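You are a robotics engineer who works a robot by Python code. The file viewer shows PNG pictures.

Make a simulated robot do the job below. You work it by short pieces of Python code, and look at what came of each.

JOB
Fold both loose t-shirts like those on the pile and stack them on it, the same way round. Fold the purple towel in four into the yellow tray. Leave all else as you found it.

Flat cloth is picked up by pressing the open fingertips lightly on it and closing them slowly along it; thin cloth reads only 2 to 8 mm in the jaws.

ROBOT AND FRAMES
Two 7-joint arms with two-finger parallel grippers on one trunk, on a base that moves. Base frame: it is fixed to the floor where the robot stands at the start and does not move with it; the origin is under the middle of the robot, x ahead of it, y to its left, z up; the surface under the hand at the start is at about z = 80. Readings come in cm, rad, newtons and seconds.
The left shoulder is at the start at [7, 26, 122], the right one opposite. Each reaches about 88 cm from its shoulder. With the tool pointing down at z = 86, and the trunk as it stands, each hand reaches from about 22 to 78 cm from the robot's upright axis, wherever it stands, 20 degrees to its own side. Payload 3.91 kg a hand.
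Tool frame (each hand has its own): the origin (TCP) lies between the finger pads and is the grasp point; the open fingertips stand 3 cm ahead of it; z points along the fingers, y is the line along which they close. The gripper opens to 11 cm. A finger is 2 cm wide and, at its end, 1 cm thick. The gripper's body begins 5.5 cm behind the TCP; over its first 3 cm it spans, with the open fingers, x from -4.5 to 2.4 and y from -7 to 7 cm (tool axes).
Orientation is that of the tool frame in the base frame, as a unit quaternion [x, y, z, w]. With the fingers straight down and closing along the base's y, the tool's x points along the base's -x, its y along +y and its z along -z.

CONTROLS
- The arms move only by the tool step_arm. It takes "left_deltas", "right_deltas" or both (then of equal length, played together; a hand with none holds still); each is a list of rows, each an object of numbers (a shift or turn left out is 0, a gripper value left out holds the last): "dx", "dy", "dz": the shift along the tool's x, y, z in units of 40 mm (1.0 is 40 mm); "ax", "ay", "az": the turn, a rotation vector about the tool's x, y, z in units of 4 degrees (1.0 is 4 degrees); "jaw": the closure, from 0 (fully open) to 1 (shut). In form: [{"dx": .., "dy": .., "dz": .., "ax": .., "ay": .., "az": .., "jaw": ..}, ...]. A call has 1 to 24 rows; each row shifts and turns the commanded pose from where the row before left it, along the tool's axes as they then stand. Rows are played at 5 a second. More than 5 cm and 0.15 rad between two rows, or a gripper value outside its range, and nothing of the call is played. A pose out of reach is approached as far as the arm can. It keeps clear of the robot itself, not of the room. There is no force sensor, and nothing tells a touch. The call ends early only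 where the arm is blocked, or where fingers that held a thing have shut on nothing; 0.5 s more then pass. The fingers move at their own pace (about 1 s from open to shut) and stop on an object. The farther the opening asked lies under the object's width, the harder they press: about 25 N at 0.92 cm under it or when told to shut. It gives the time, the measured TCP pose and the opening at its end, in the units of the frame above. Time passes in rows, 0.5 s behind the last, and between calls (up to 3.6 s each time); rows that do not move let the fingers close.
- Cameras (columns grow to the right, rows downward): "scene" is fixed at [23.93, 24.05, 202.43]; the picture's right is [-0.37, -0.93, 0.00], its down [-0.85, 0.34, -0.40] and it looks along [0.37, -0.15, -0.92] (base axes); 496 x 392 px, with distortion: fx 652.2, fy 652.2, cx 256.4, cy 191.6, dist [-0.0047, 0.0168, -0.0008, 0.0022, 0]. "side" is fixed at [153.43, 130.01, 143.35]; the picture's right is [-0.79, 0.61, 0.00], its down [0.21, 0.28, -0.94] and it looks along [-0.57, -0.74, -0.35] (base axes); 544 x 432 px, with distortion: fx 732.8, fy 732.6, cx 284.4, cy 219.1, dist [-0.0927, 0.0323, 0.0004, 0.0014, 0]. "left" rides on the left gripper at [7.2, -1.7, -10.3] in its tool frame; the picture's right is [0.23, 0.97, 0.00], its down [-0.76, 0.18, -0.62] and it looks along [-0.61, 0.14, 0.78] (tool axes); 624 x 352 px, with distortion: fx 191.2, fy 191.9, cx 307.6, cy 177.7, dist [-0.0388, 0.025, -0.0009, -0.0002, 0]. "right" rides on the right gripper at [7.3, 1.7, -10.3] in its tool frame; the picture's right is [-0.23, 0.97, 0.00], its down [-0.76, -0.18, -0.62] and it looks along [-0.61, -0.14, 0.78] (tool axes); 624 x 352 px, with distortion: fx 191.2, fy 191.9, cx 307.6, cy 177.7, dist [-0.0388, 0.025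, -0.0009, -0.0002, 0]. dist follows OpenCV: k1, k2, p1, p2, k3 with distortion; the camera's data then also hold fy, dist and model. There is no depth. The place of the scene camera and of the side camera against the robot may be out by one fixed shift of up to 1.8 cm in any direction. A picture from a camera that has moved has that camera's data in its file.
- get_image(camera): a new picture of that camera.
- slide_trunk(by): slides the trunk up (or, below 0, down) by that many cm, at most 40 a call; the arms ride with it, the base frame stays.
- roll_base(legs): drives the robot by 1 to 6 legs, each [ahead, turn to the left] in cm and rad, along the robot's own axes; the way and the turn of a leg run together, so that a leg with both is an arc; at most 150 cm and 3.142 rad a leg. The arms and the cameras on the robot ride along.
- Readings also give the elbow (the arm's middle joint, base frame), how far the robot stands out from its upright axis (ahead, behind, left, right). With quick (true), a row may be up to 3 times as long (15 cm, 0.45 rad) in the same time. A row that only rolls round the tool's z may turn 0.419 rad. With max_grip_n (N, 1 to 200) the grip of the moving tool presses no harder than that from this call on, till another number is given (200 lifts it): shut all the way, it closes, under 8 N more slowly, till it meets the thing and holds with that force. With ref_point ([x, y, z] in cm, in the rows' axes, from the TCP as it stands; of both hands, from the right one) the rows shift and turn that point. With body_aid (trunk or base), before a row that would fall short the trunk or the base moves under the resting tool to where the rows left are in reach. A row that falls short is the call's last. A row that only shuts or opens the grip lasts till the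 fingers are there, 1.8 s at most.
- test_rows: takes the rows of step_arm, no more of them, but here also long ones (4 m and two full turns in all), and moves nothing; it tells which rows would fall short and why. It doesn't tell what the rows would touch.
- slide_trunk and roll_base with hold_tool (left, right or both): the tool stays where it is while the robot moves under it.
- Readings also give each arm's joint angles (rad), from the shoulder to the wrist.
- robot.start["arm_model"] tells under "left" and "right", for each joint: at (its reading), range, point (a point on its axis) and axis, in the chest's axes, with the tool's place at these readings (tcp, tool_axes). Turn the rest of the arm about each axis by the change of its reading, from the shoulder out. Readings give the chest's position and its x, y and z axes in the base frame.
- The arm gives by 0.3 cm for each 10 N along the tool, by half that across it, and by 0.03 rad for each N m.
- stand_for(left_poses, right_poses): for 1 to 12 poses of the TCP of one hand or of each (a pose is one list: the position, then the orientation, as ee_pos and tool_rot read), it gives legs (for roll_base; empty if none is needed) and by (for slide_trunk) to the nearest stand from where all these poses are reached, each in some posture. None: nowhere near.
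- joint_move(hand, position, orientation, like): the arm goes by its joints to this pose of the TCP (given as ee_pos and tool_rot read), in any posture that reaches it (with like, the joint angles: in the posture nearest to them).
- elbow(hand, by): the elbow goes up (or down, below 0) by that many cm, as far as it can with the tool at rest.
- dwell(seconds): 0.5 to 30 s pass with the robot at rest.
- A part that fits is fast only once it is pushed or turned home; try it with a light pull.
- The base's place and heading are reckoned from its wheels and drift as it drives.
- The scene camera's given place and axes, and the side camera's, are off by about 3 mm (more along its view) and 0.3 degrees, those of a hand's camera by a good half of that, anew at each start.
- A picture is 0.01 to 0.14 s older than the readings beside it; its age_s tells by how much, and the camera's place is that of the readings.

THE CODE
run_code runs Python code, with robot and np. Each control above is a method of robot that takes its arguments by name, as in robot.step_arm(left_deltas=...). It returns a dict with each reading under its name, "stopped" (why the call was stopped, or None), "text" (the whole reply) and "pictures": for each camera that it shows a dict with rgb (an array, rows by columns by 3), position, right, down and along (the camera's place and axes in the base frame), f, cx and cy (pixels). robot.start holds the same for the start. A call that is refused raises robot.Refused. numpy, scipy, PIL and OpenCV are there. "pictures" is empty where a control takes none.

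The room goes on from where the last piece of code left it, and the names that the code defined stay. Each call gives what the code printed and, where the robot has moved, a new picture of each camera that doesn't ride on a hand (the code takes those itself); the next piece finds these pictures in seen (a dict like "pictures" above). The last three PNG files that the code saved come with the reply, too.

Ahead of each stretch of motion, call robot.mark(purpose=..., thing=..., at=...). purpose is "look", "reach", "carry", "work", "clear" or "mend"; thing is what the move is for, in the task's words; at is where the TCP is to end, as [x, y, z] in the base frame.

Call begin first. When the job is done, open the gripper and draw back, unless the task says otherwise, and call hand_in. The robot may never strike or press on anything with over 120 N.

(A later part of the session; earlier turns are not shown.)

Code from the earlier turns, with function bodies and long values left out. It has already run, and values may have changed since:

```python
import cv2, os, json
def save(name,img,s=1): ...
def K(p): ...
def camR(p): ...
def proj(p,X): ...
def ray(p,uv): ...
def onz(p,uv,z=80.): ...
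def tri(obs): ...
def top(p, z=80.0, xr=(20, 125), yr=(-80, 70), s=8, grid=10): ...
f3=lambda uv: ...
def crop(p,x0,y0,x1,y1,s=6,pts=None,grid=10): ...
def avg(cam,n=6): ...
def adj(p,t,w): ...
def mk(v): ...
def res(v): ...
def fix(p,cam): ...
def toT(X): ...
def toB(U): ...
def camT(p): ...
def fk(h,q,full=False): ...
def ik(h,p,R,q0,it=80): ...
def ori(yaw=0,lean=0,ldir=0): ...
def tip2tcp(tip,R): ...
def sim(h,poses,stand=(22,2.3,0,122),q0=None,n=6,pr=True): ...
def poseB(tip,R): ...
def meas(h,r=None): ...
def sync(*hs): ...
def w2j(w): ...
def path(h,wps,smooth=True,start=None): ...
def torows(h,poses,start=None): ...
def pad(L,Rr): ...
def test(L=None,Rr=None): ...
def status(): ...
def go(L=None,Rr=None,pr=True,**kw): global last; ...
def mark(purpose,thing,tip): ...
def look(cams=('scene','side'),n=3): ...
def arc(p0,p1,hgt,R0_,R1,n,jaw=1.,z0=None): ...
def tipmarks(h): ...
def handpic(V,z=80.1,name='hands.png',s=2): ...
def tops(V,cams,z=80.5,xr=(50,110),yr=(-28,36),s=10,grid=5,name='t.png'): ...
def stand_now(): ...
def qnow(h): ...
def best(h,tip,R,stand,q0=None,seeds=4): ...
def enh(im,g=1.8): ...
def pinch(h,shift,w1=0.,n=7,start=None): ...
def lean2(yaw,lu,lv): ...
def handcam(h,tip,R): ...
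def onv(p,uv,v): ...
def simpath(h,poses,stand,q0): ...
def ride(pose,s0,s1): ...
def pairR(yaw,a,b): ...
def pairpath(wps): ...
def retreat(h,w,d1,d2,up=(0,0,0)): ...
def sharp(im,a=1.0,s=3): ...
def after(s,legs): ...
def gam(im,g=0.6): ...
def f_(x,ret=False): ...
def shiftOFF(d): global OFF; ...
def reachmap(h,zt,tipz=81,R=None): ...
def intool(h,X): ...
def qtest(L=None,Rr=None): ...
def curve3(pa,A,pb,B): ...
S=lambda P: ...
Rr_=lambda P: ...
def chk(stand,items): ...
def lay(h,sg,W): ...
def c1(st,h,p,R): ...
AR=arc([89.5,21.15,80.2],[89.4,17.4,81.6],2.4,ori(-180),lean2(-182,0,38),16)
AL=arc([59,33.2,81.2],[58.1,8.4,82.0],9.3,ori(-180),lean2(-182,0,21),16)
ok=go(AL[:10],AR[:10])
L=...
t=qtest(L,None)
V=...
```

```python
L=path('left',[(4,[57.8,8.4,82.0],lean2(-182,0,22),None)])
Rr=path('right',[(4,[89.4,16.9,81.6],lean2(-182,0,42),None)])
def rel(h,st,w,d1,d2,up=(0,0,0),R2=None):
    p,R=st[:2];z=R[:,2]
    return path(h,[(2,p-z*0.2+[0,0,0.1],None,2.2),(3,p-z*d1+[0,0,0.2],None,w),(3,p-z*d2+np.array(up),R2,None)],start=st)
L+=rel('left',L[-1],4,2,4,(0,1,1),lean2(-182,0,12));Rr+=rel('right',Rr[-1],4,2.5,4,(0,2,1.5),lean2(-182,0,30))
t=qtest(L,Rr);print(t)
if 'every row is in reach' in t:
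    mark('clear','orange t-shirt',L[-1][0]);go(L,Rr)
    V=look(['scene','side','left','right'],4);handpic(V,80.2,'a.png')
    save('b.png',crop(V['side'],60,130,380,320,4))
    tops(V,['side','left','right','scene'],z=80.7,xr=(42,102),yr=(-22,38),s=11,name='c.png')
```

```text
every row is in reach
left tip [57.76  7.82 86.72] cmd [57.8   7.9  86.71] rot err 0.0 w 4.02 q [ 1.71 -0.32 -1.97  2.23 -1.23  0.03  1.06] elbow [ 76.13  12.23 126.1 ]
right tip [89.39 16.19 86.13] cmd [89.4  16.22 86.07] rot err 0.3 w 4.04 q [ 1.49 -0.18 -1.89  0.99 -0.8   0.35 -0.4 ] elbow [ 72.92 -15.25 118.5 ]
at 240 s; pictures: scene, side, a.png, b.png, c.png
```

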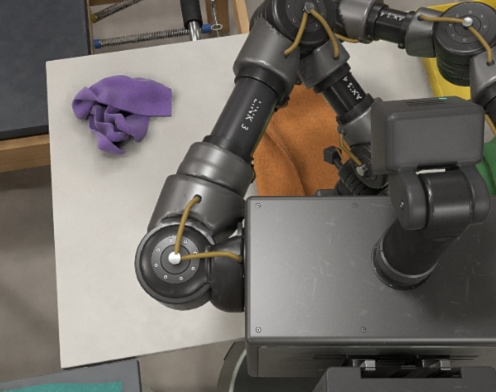

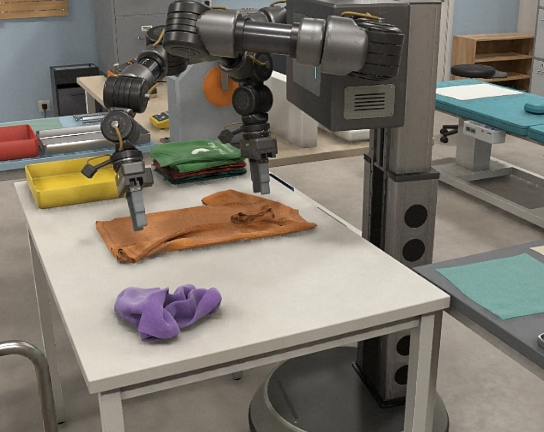

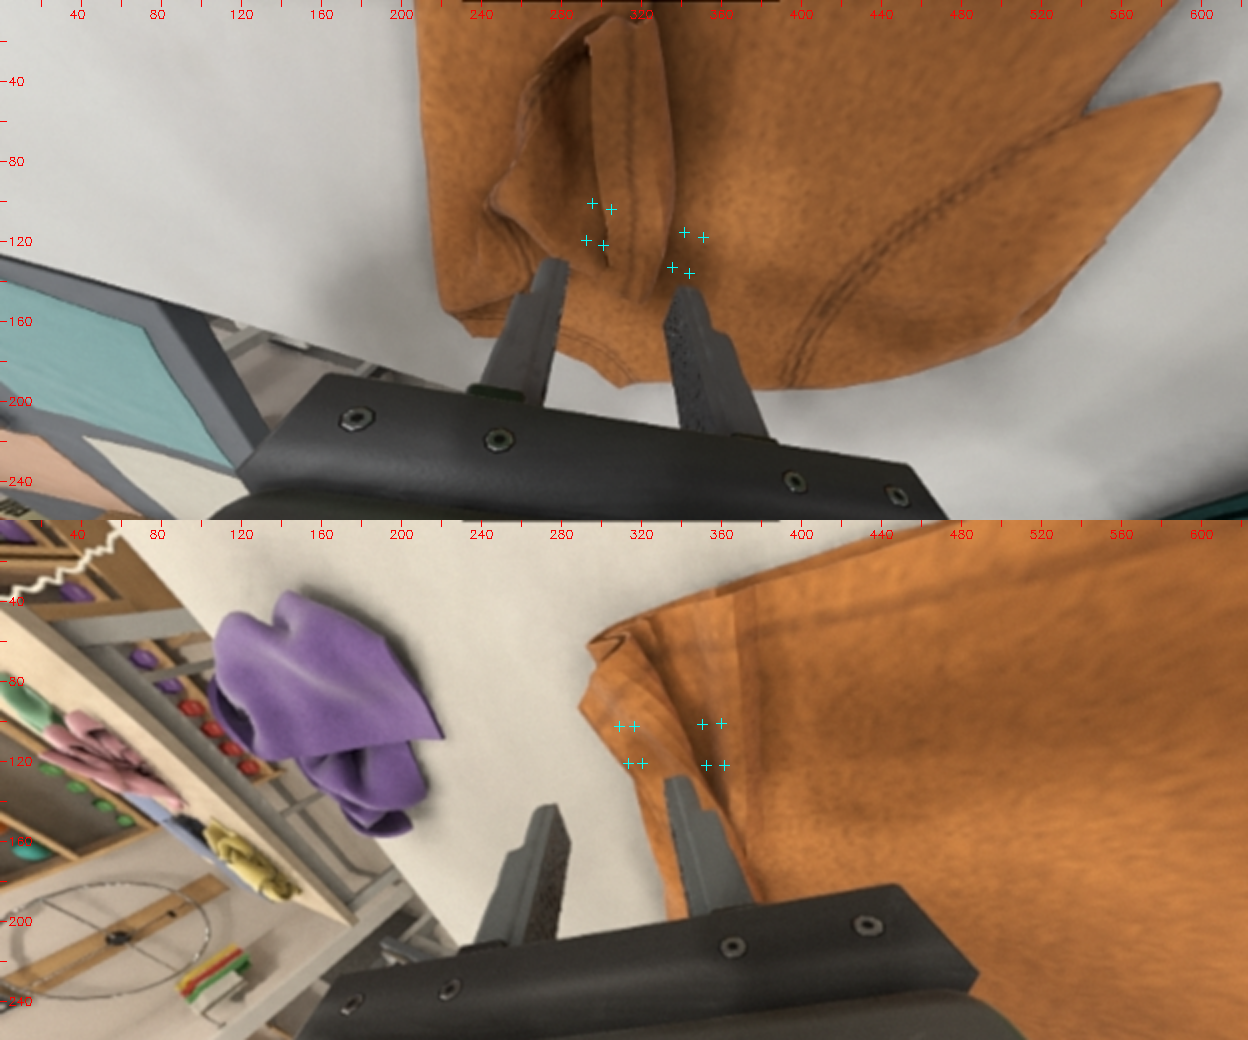

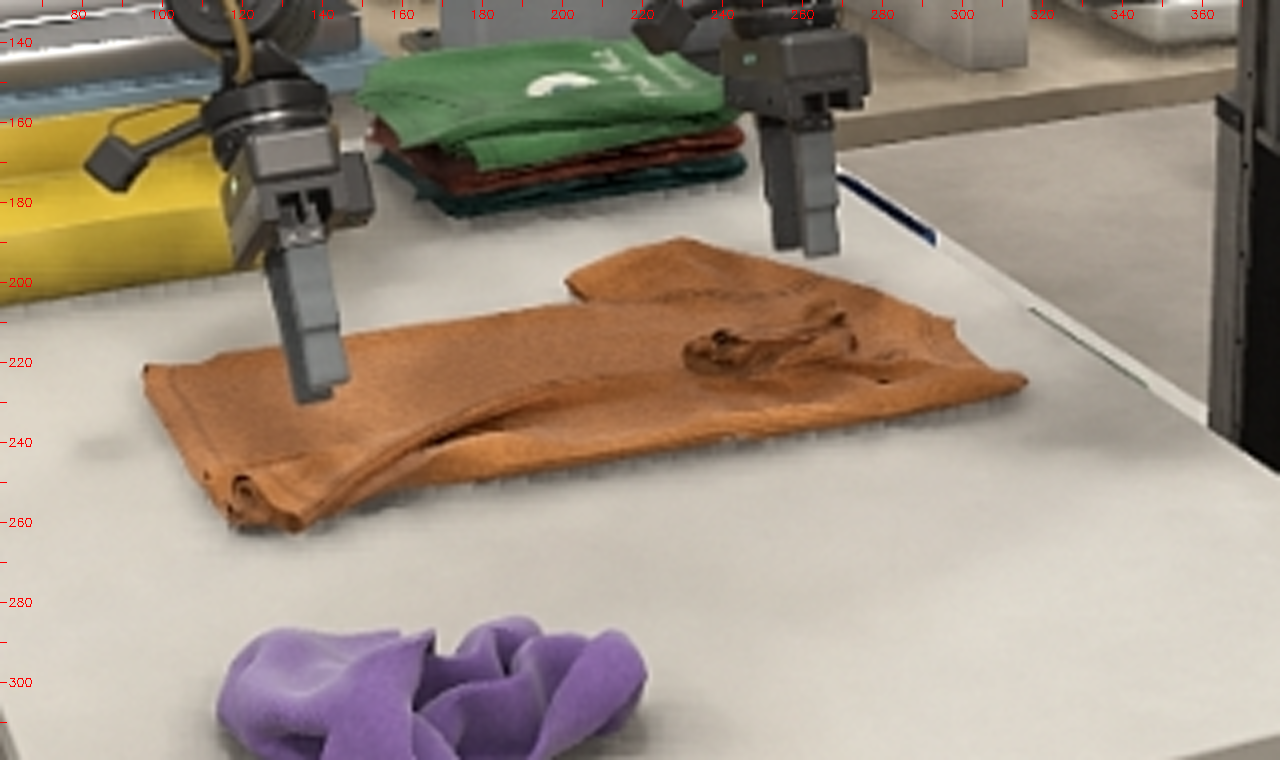

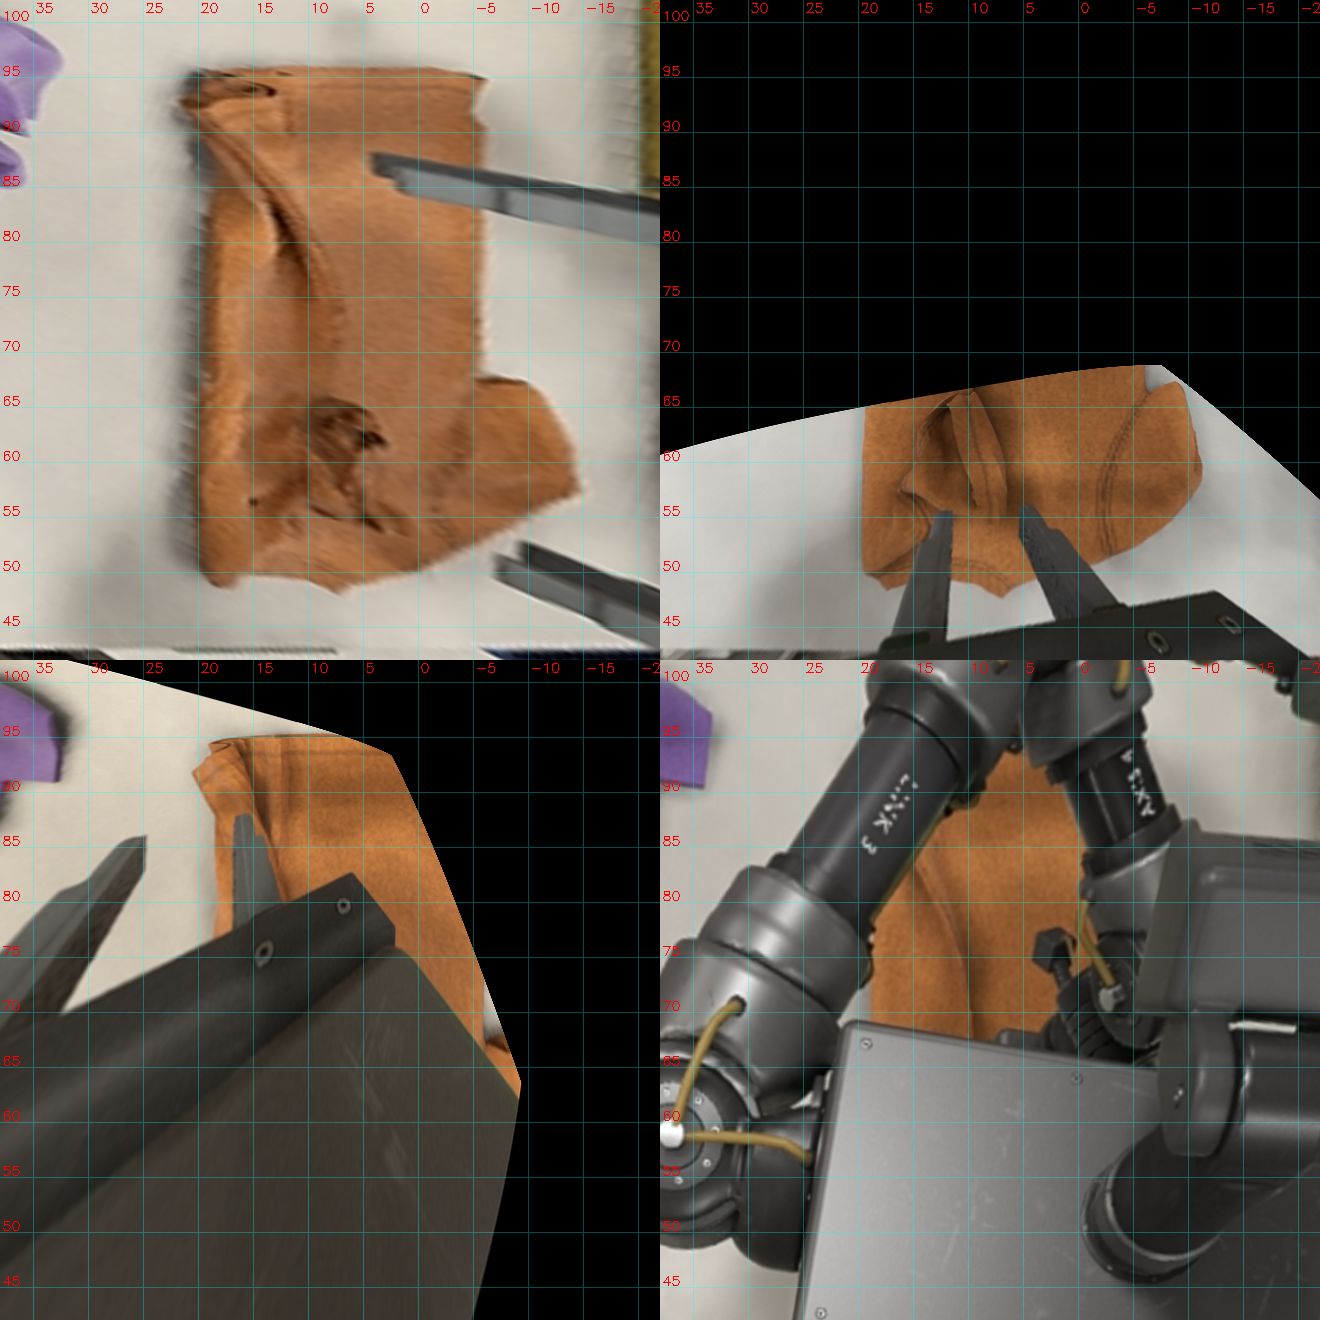

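```python
V=look(['scene','side','left','right'],8)
save('a.png',crop(gam(V['side']['rgb'],0.8),95,215,215,275,11))
save('b.png',crop(gam(V['right']['rgb'],0.8),275,20,415,210,6))
save('c.png',np.hstack([crop(gam(V['left']['rgb'],0.7),200,0,350,190,5),cv2.resize(crop(gam(V['side']['rgb'],0.7),220,195,300,240,9),(720,405)).repeat(1,0).__class__(0) if False else np.zeros((950,10,3),np.uint8)]))
print(np.round(V['right']['position'],1))
```

```text
[96.6  7.6 96.6]
at 240 s; pictures: a.png, b.png, c.png
```

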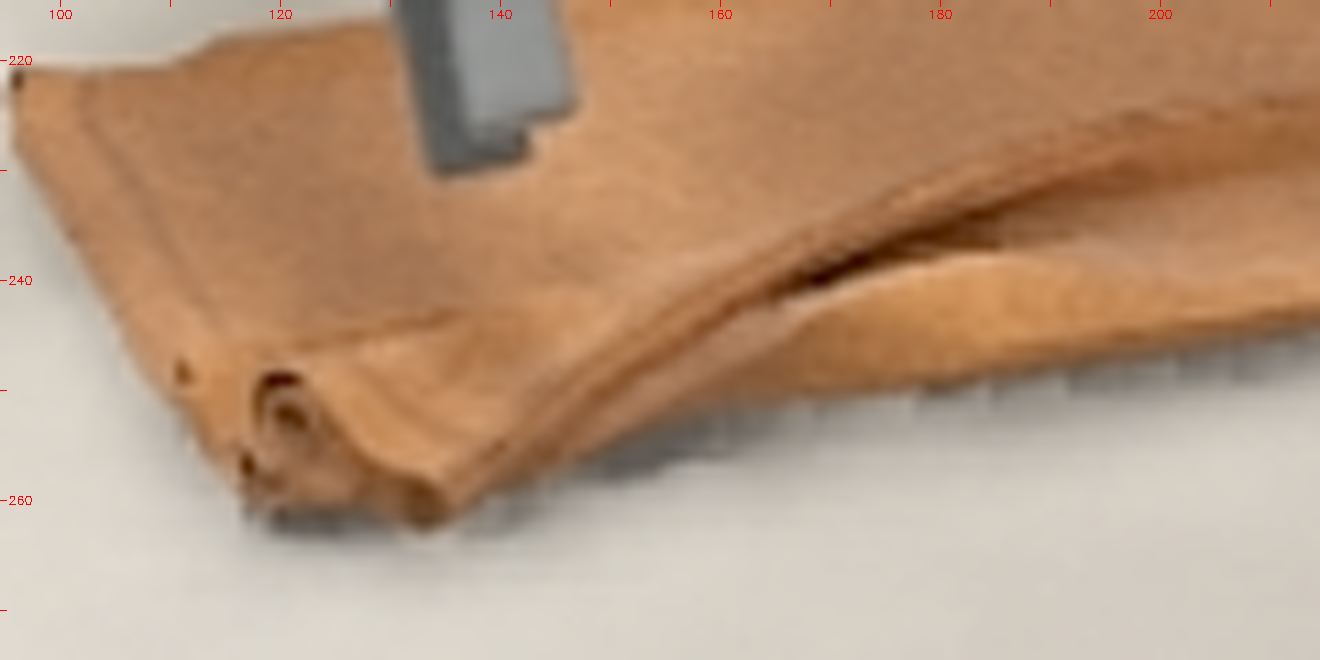

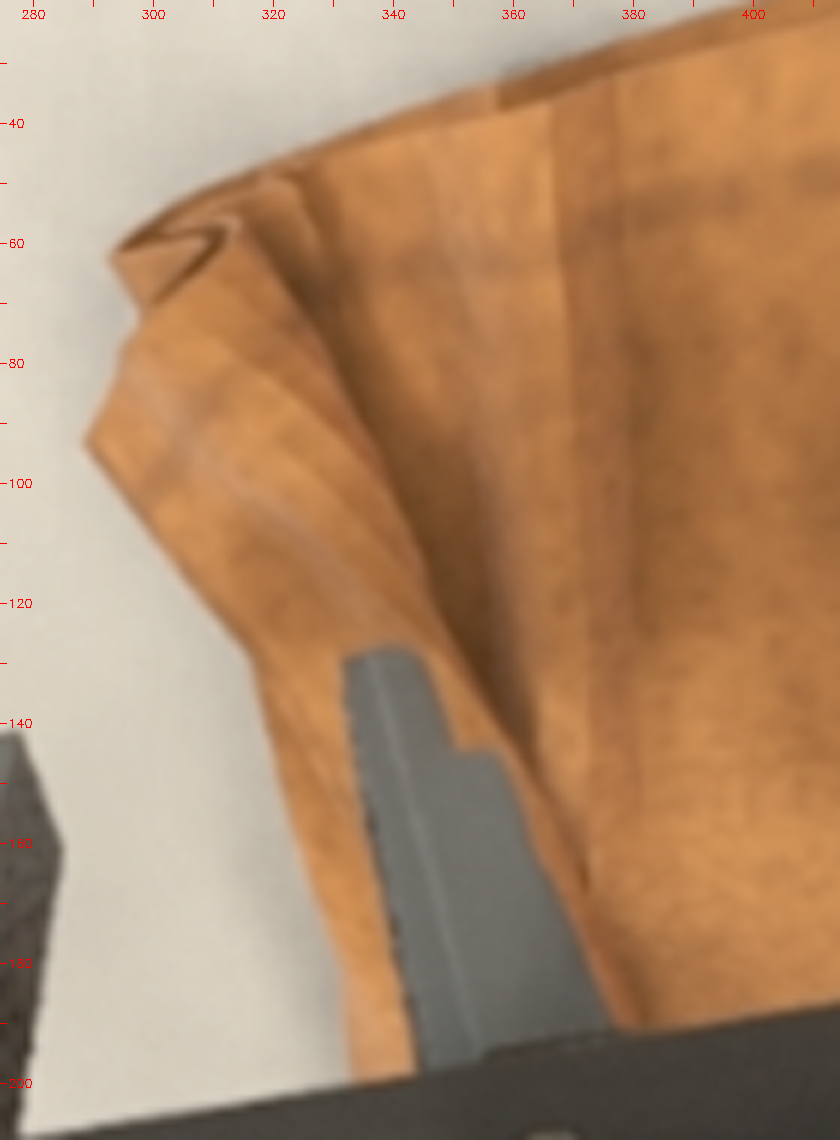

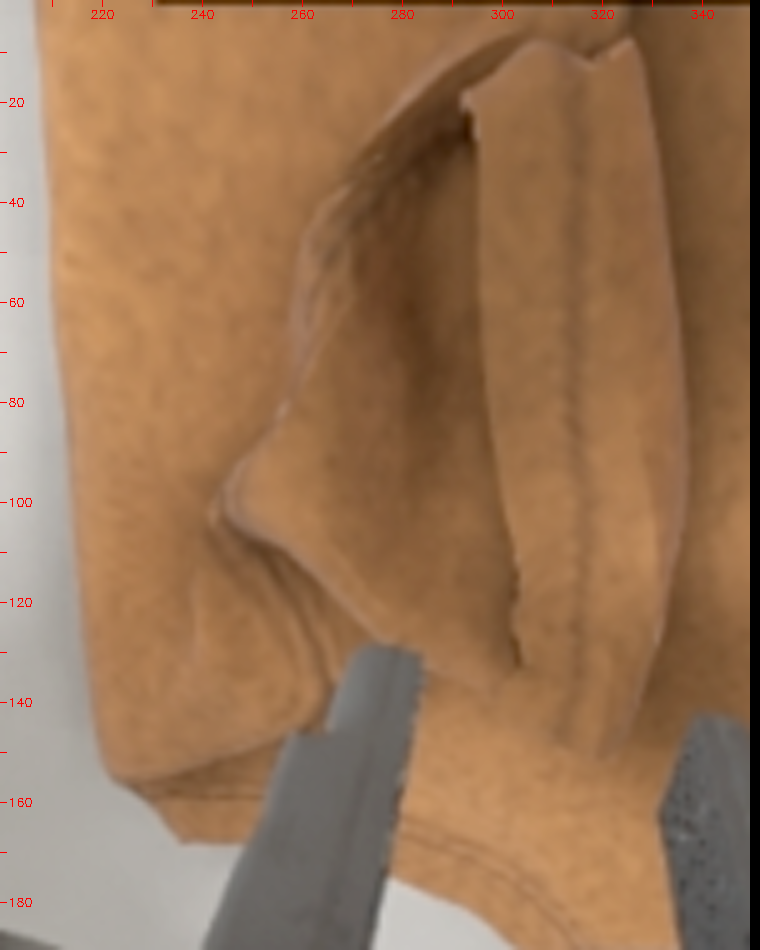

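```python
for nm,a,b in (('corner',(135,261.5),(288.5,93)),('fold',(118,260),(293,62)),('znose',(119.5,249),(314,56)),('kink',(129,257.5),(295,78)),('buckle',(111,248.5),(358,35))):
    X,r=tri([(V['side'],a),(V['right'],b)]);print(nm,np.round(X,1),r)
save('a.png',crop(gam(V['side']['rgb'],0.7),220,195,320,245,12))
save('b.png',crop(gam(V['scene']['rgb'],0.7),235,85,355,205,8))
```

```text
corner [92.  20.7 80.5] [0.21 0.21]
fold [94.9 18.9 80.8] [0.48 0.48]
znose [94.5 16.2 81.9] [0.17 0.17]
kink [93.1 19.2 80.9] [0.04 0.04]
buckle [95.3 12.9 81. ] [0.17 0.17]
at 240 s; pictures: a.png, b.png
```

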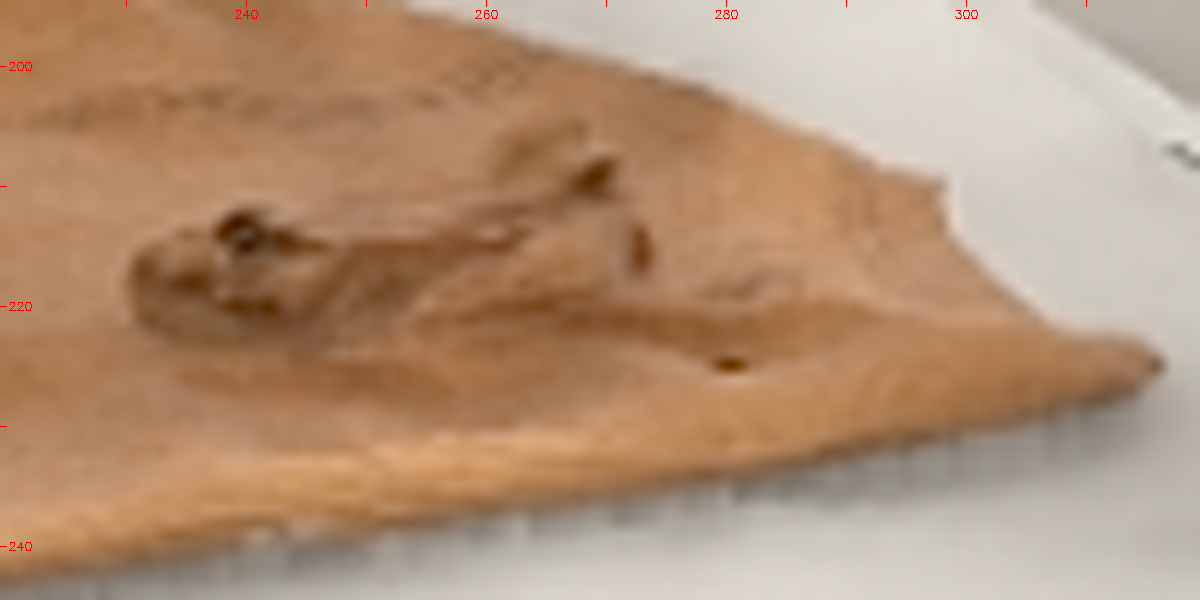

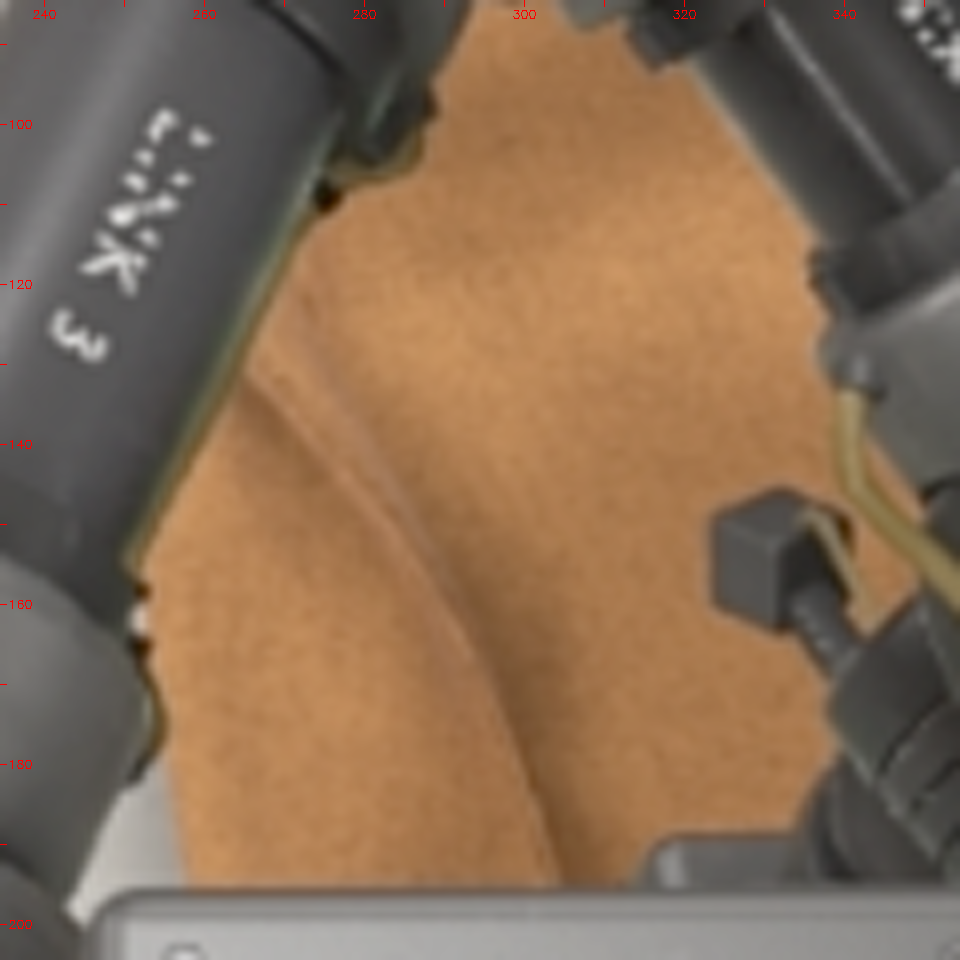

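```python
for X,r in curve3(V['scene'],[(265,131),(275,141),(283,151),(295,167),(304,194)],V['side'],[(136,261),(146,253),(156,245),(166,238.5),(180,233),(195,228),(215,226),(230,224)]): print(np.round(X,1),round(r,2))
print('fold line');
for X,r in curve3(V['scene'],[(254,178),(258,194)],V['side'],[(160,250),(215,243),(240,238)]): print(np.round(X,1),round(r,2))
for nm,a,b in (('cuff far corner',(240,213.5),(293,19)),('cuff near',(269,209),(303,132)),('cuff nose far',(231,218),(326,9)),('root pleat',(281,224),(244,100))):
    X,r=tri([(V['side'],a),(V['left'],b)]);print(nm,np.round(X,1),r)
s0=stand_now()
for p,R in (((77,16.5,82),lean2(-182,0,15)),((84,15,81.7),lean2(-182,0,20)),((92,13,81.6),lean2(-182,-5,25)),((96,12,81.6),lean2(-182,-5,28))): print(c1(s0,'right',p,R),c1(s0,'left',p,R))
for p,R in (((60,13,82),lean2(-182,0,0)),((60,8,81.7),lean2(-182,0,10)),((60,3,81.6),lean2(-182,0,12))): print(c1(s0,'left',p,R),c1(s0,'right',p,R))
```

```text
[82.6 15.1 82.3] 0.08
[80.1 13.4 82.1] 0.08
[77.5 12.2 82. ] 0.0
[73.9 10.4 81.3] 0.14
[67.8  9.7 80.8] 0.06
fold line
[73.  19.  80.8] 0.02
[69.4 18.8 80.8] 0.02
cuff far corner [65.1 11.2 83.6] [0.18 0.18]
cuff near [56.8  9.1 82.7] [0.17 0.17]
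cuff nose far [66.3  9.2 82. ] [0.06 0.06]
root pleat [57.4 16.2 81.2] [0.6 0.6]
0.0 0.0
0.0 0.0
0.0 0.0
0.9 2.4
0.0 0.0
0.0 0.0
0.0 0.0
at 240 s; pictures: none, as the robot has not moved
```

```python
L=path('left',[(4,[61,14.6,84.8],lean2(-182,0,4),1.5),(3,[61,13.8,81.9],lean2(-182,0,5),None),(5,[61,7.5,81.7],lean2(-182,0,11),None),(4,[61,2.6,81.8],lean2(-182,0,11),None),(3,[62,2.5,86],lean2(-182,0,5),None)])
Rr=path('right',[(5,[78.5,16.6,84.6],lean2(-182,0,12),0.0),(3,[78,15.8,81.7],lean2(-182,0,12),None),(4,[83,14.9,81.6],lean2(-182,0,14),None),(4,[88.5,13.6,81.55],lean2(-182,0,20),None),(4,[93.5,11.5,81.5],lean2(-182,0,25),None),(3,[95,9.5,82],lean2(-182,0,25),None),(3,[92,6,87],lean2(-182,0,20),3)])
t=qtest(L,Rr);print(t)
if 'every row is in reach' in t:
    mark('work','orange t-shirt',[95,9.5,82]);go(L,Rr)
    V=look(['scene','side','left','right'],4);handpic(V,80.2,'a.png')
    save('b.png',crop(V['side'],60,130,380,320,4))
    tops(V,['side','left','right','scene'],z=80.7,xr=(42,102),yr=(-22,38),s=11,name='c.png')
```

```text
every row is in reach
left tip [62.    2.48 85.99] cmd [62.   2.5 86. ] rot err 0.1 w 1.52 q [ 1.7  -0.26 -1.97  2.06 -1.18 -0.02  0.85] elbow [ 77.36  14.13 125.9 ]
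right tip [91.97  5.99 87.09] cmd [92.  6. 87.] rot err 0.2 w 3.04 q [ 1.58 -0.1  -1.96  1.   -0.93  0.41 -0.48] elbow [ 73.32 -18.54 121.6 ]
at 247 s; pictures: scene, side, a.png, b.png, c.png
```

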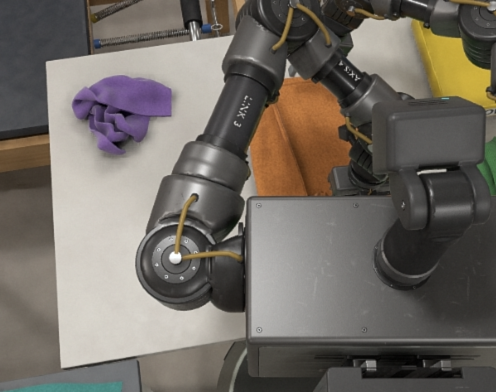

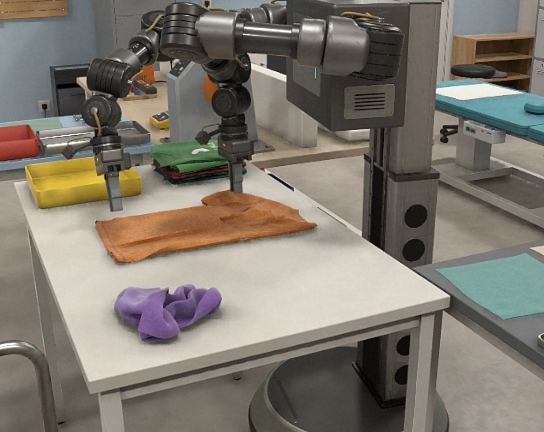

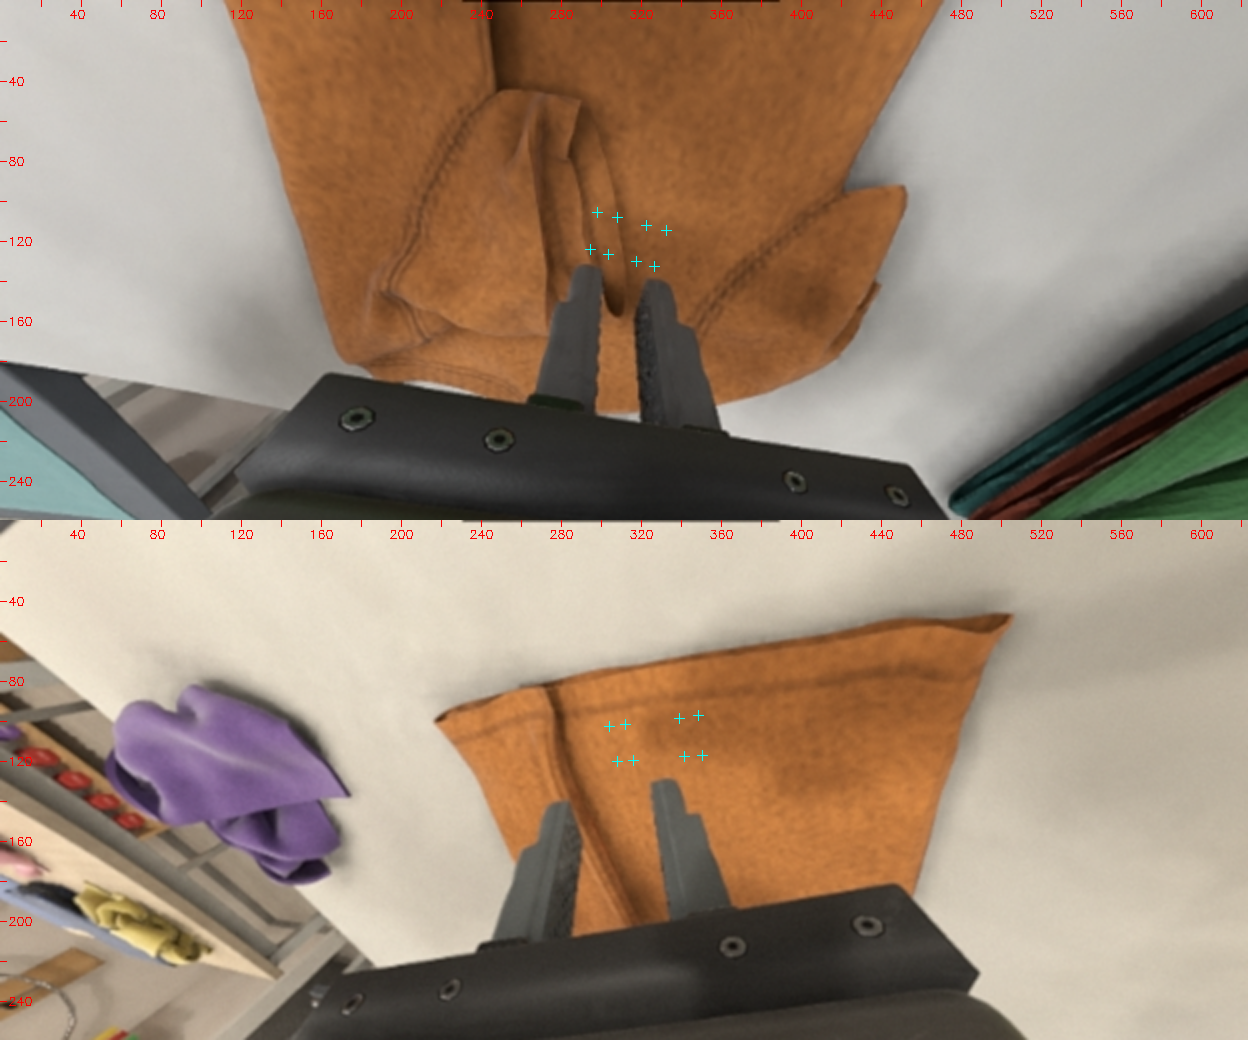

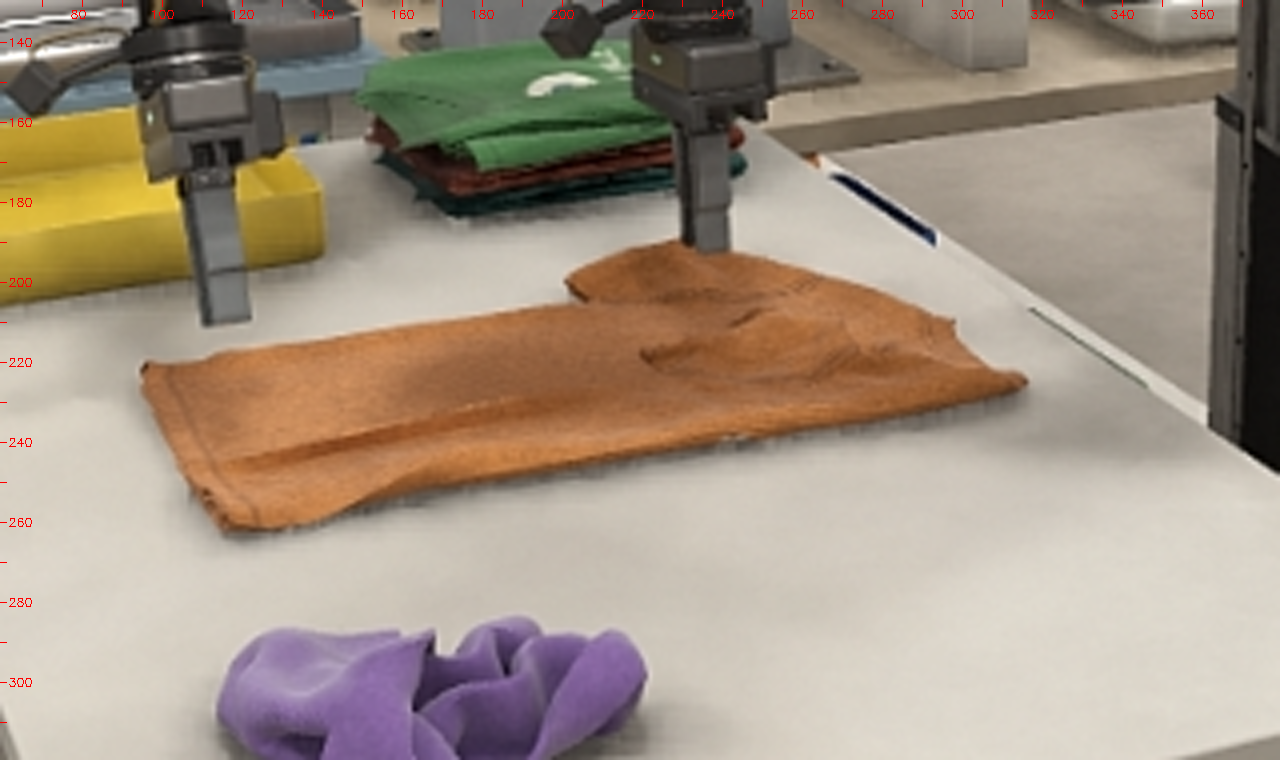

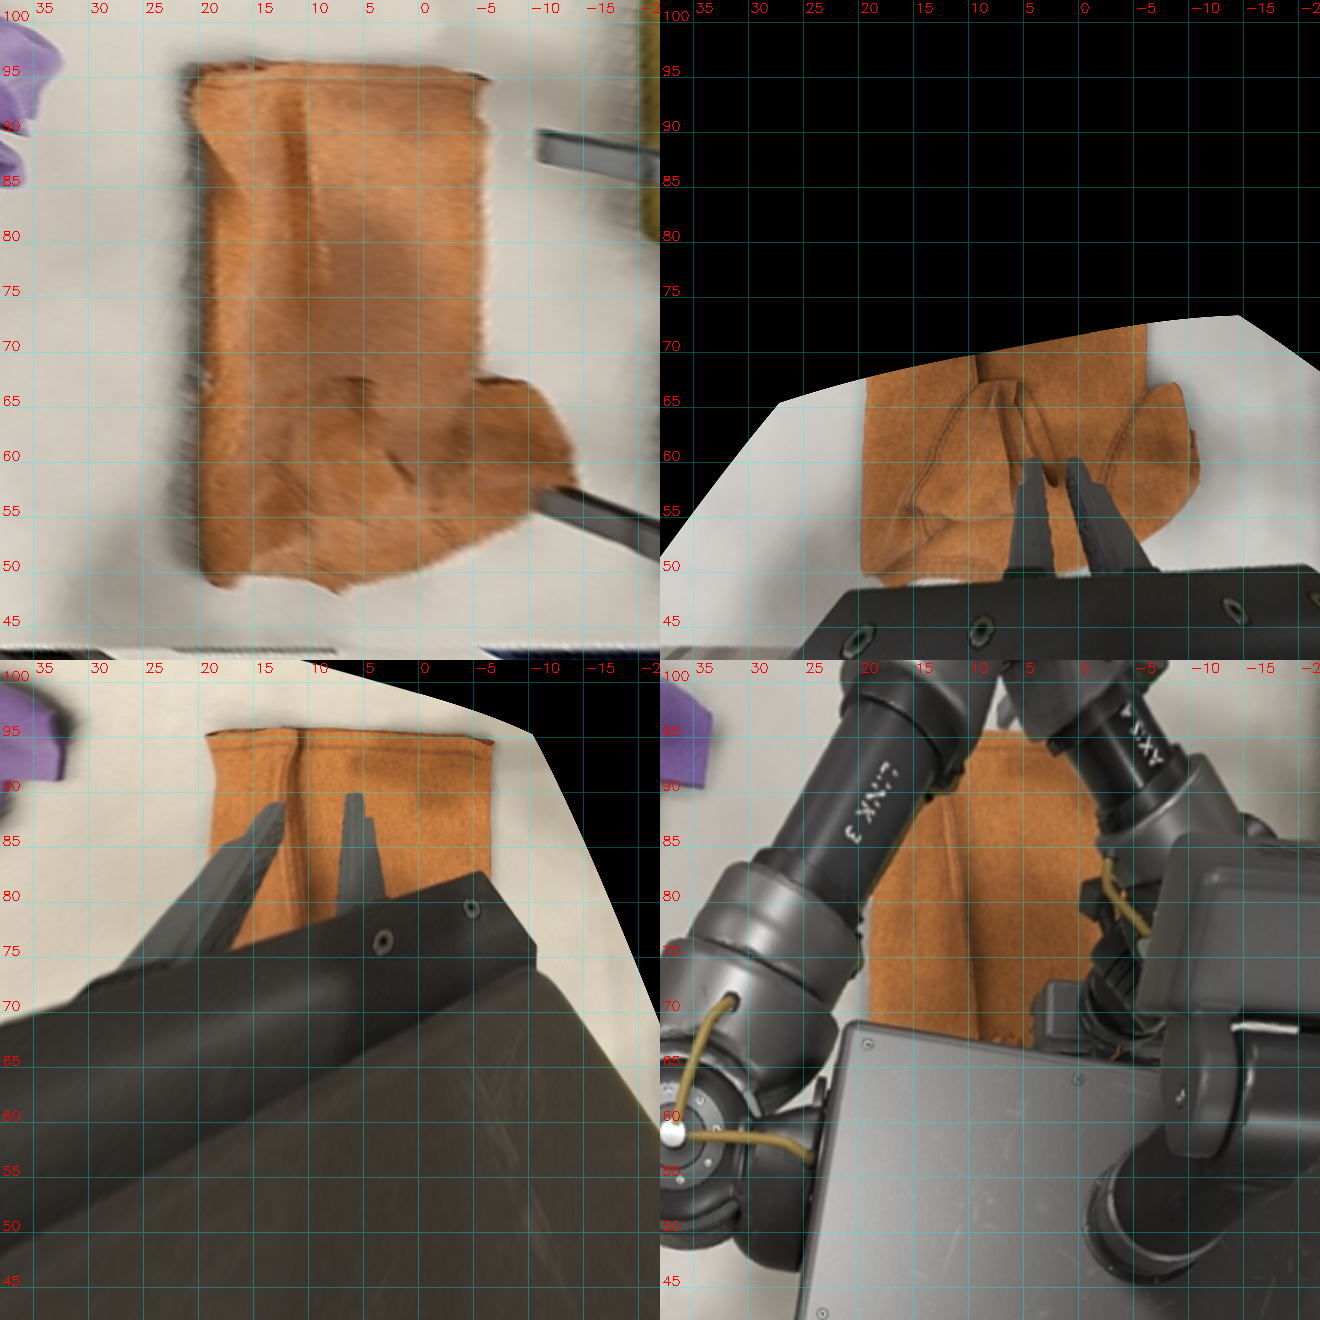

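```python
s0=stand_now()
print('Rend',[c1(s0,'right',(61,5.6,82.3),lean2(-182,0,-lv)) for lv in (10,20,30)],'Lend',[c1(s0,'left',(89,1.1,81.6),lean2(-182,0,-lv)) for lv in (20,30,40)],'Lstart',c1(s0,'left',(89,-4,80),ori(-180)))
L=path('left',[(4,[67,9,88],lean2(-181,0,0),2.5),(5,[81,8,89],lean2(-180,0,-3),3.5),(5,[88.5,-2.5,85],lean2(-180,0,0),None),(3,[89,-4.0,82.8],None,None)])
Rr=path('right',[(5,[84,-10,91],lean2(-181,0,8),4),(5,[68,-13,91],lean2(-180,0,3),None),(4,[62.2,-8.6,88],lean2(-180,0,0),None),(3,[61.5,-7.7,85.2],None,None)])
t=qtest(L,Rr);print(t)
if 'every row is in reach' in t:
    mark('reach','orange t-shirt',[61.5,-7.7,80]);go(L,Rr)
    V=look(['scene','side','left','right'],4);handpic(V,80.2,'a.png')
    save('b.png',crop(V['side'],60,130,380,320,4))
    tops(V,['left','right'],z=80.4,xr=(48,100),yr=(-18,22),s=18,grid=2,name='c.png')
```

```text
Rend [0.0, 2.1, 4.9] Lend [0.0, 0.0, 0.0] Lstart 0.0
every row is in reach
left tip [88.96 -4.   82.75] cmd [89.  -4.  82.8] rot err 0.3 w 3.32 q [ 1.59 -0.26 -2.17  0.94 -1.07  0.36 -0.11] elbow [ 77.76  14.63 121.3 ]
right tip [61.44 -7.66 85.22] cmd [61.5 -7.7 85.2] rot err 0.2 w 3.98 q [ 1.65  0.13 -2.04  2.38 -1.19 -0.27  0.44] elbow [ 72.22 -27.27 123.9 ]
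at 251 s; pictures: scene, side, a.png, b.png, c.png
```

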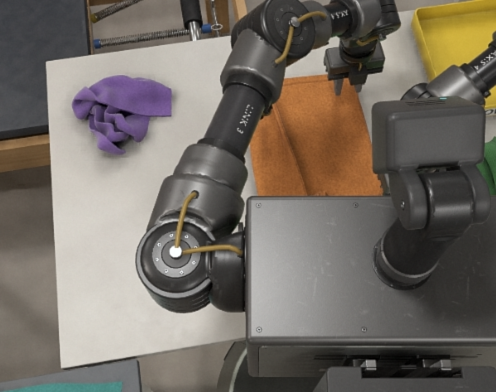

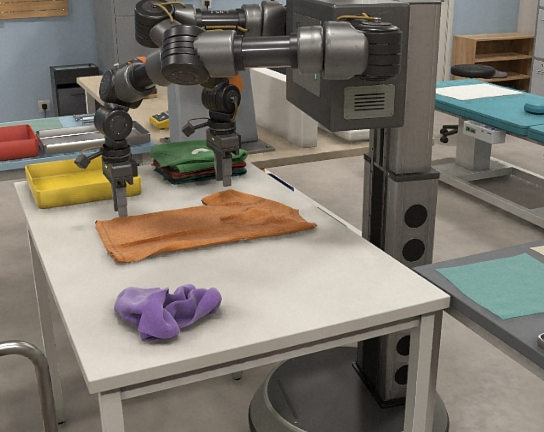

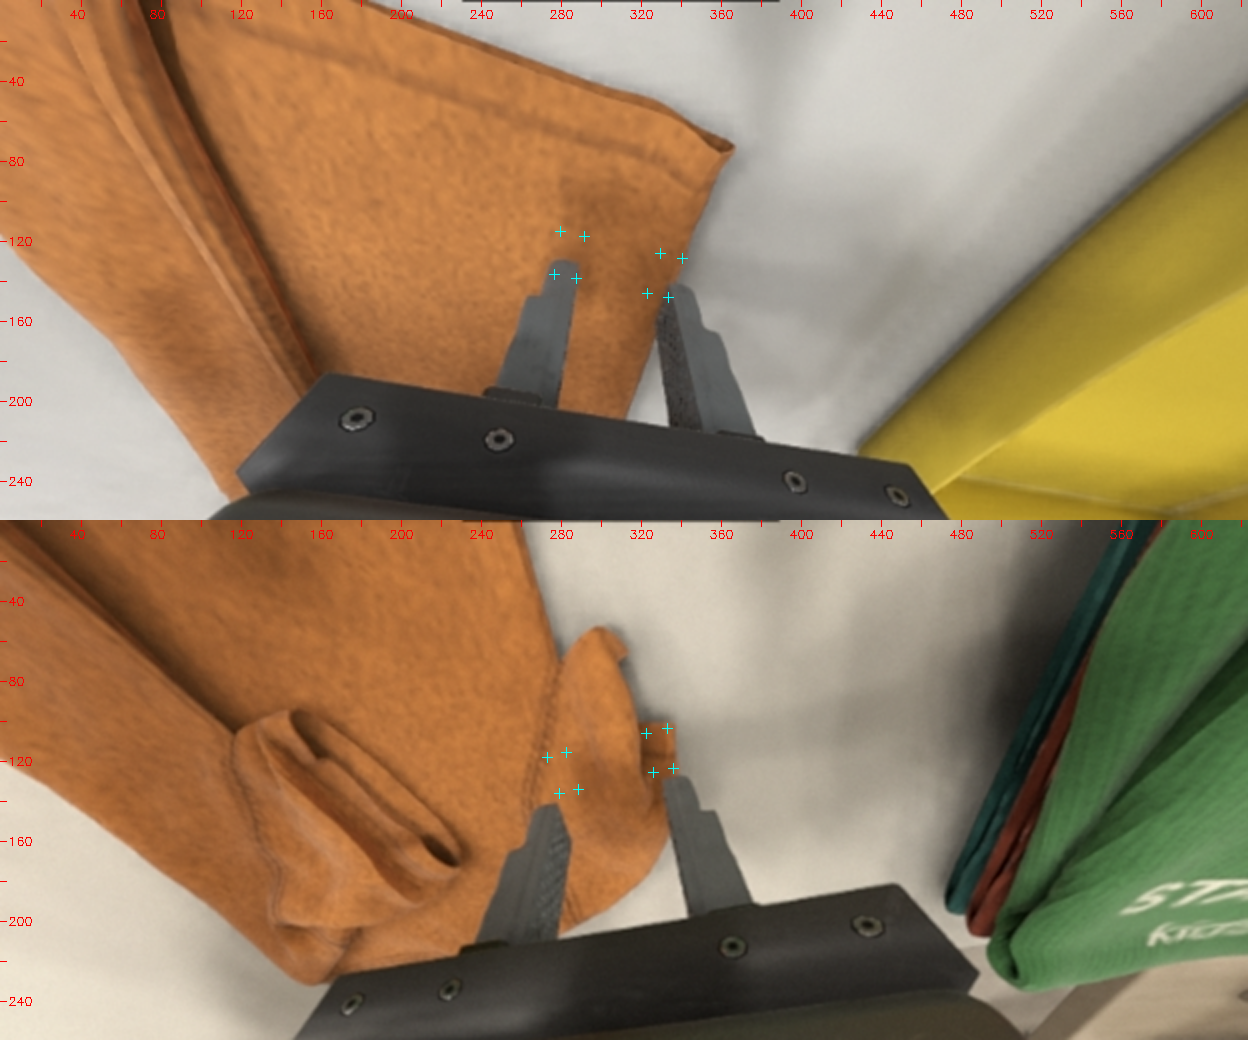

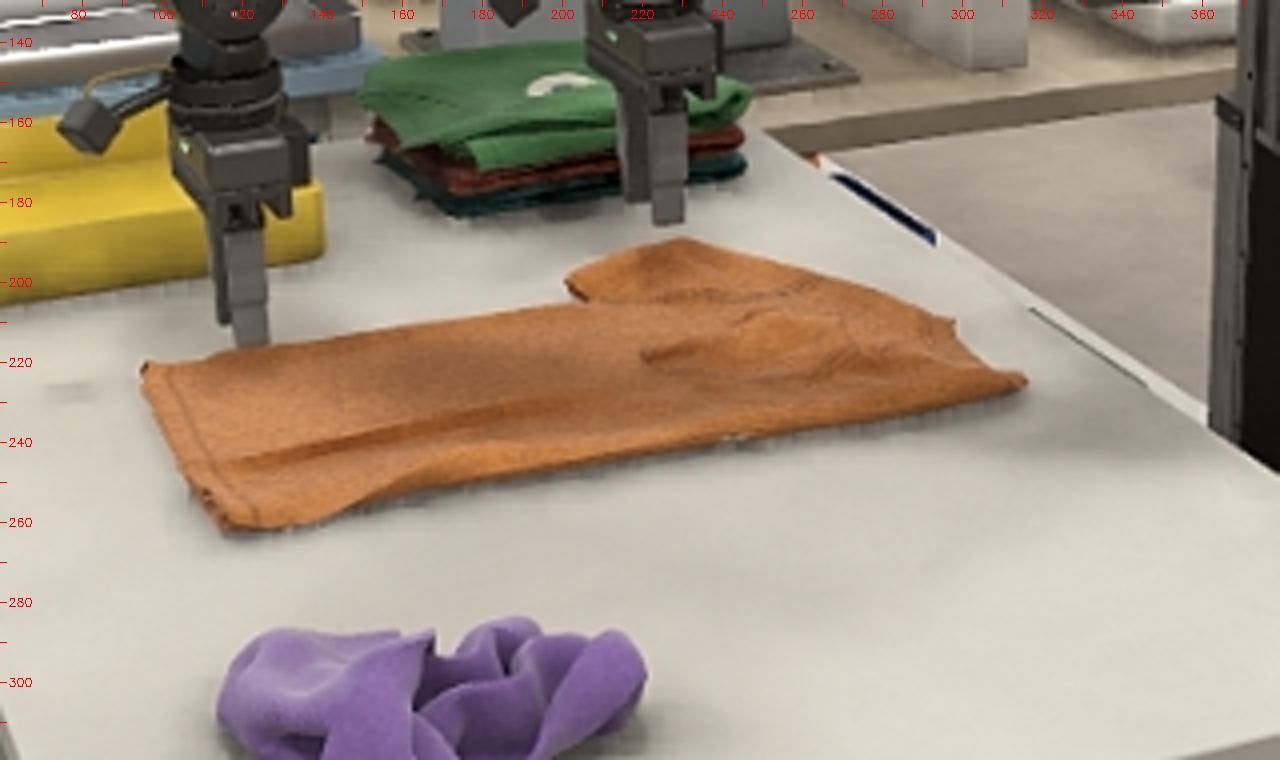

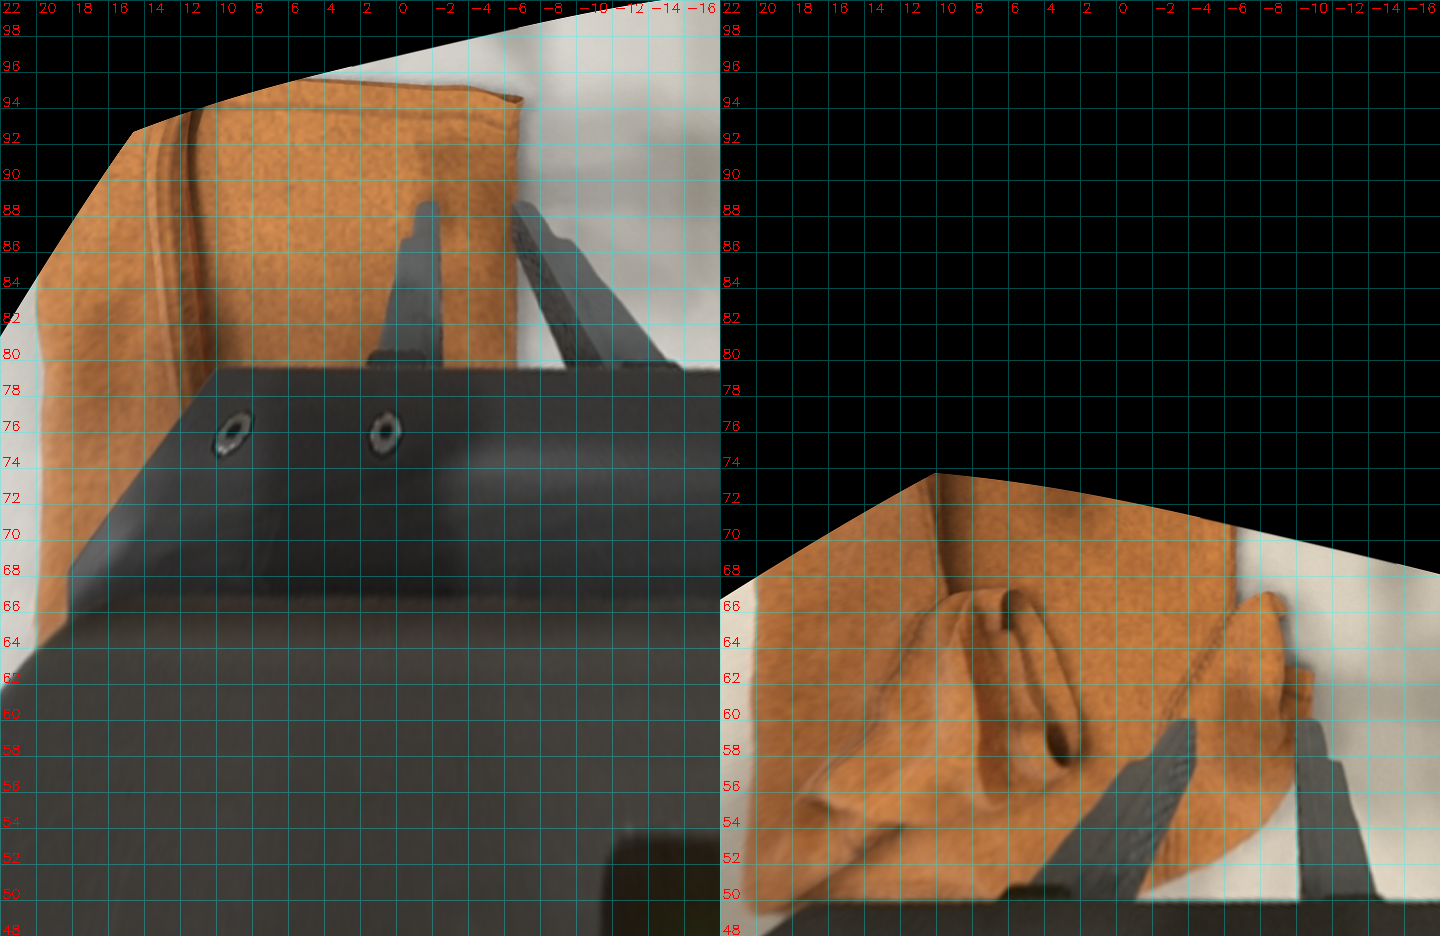

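```python
V=look(['right','left'],10)
save('a.png',crop(gam(V['right']['rgb'],0.7),250,40,370,210,7))
```

```text
at 251 s; pictures: a.png
```

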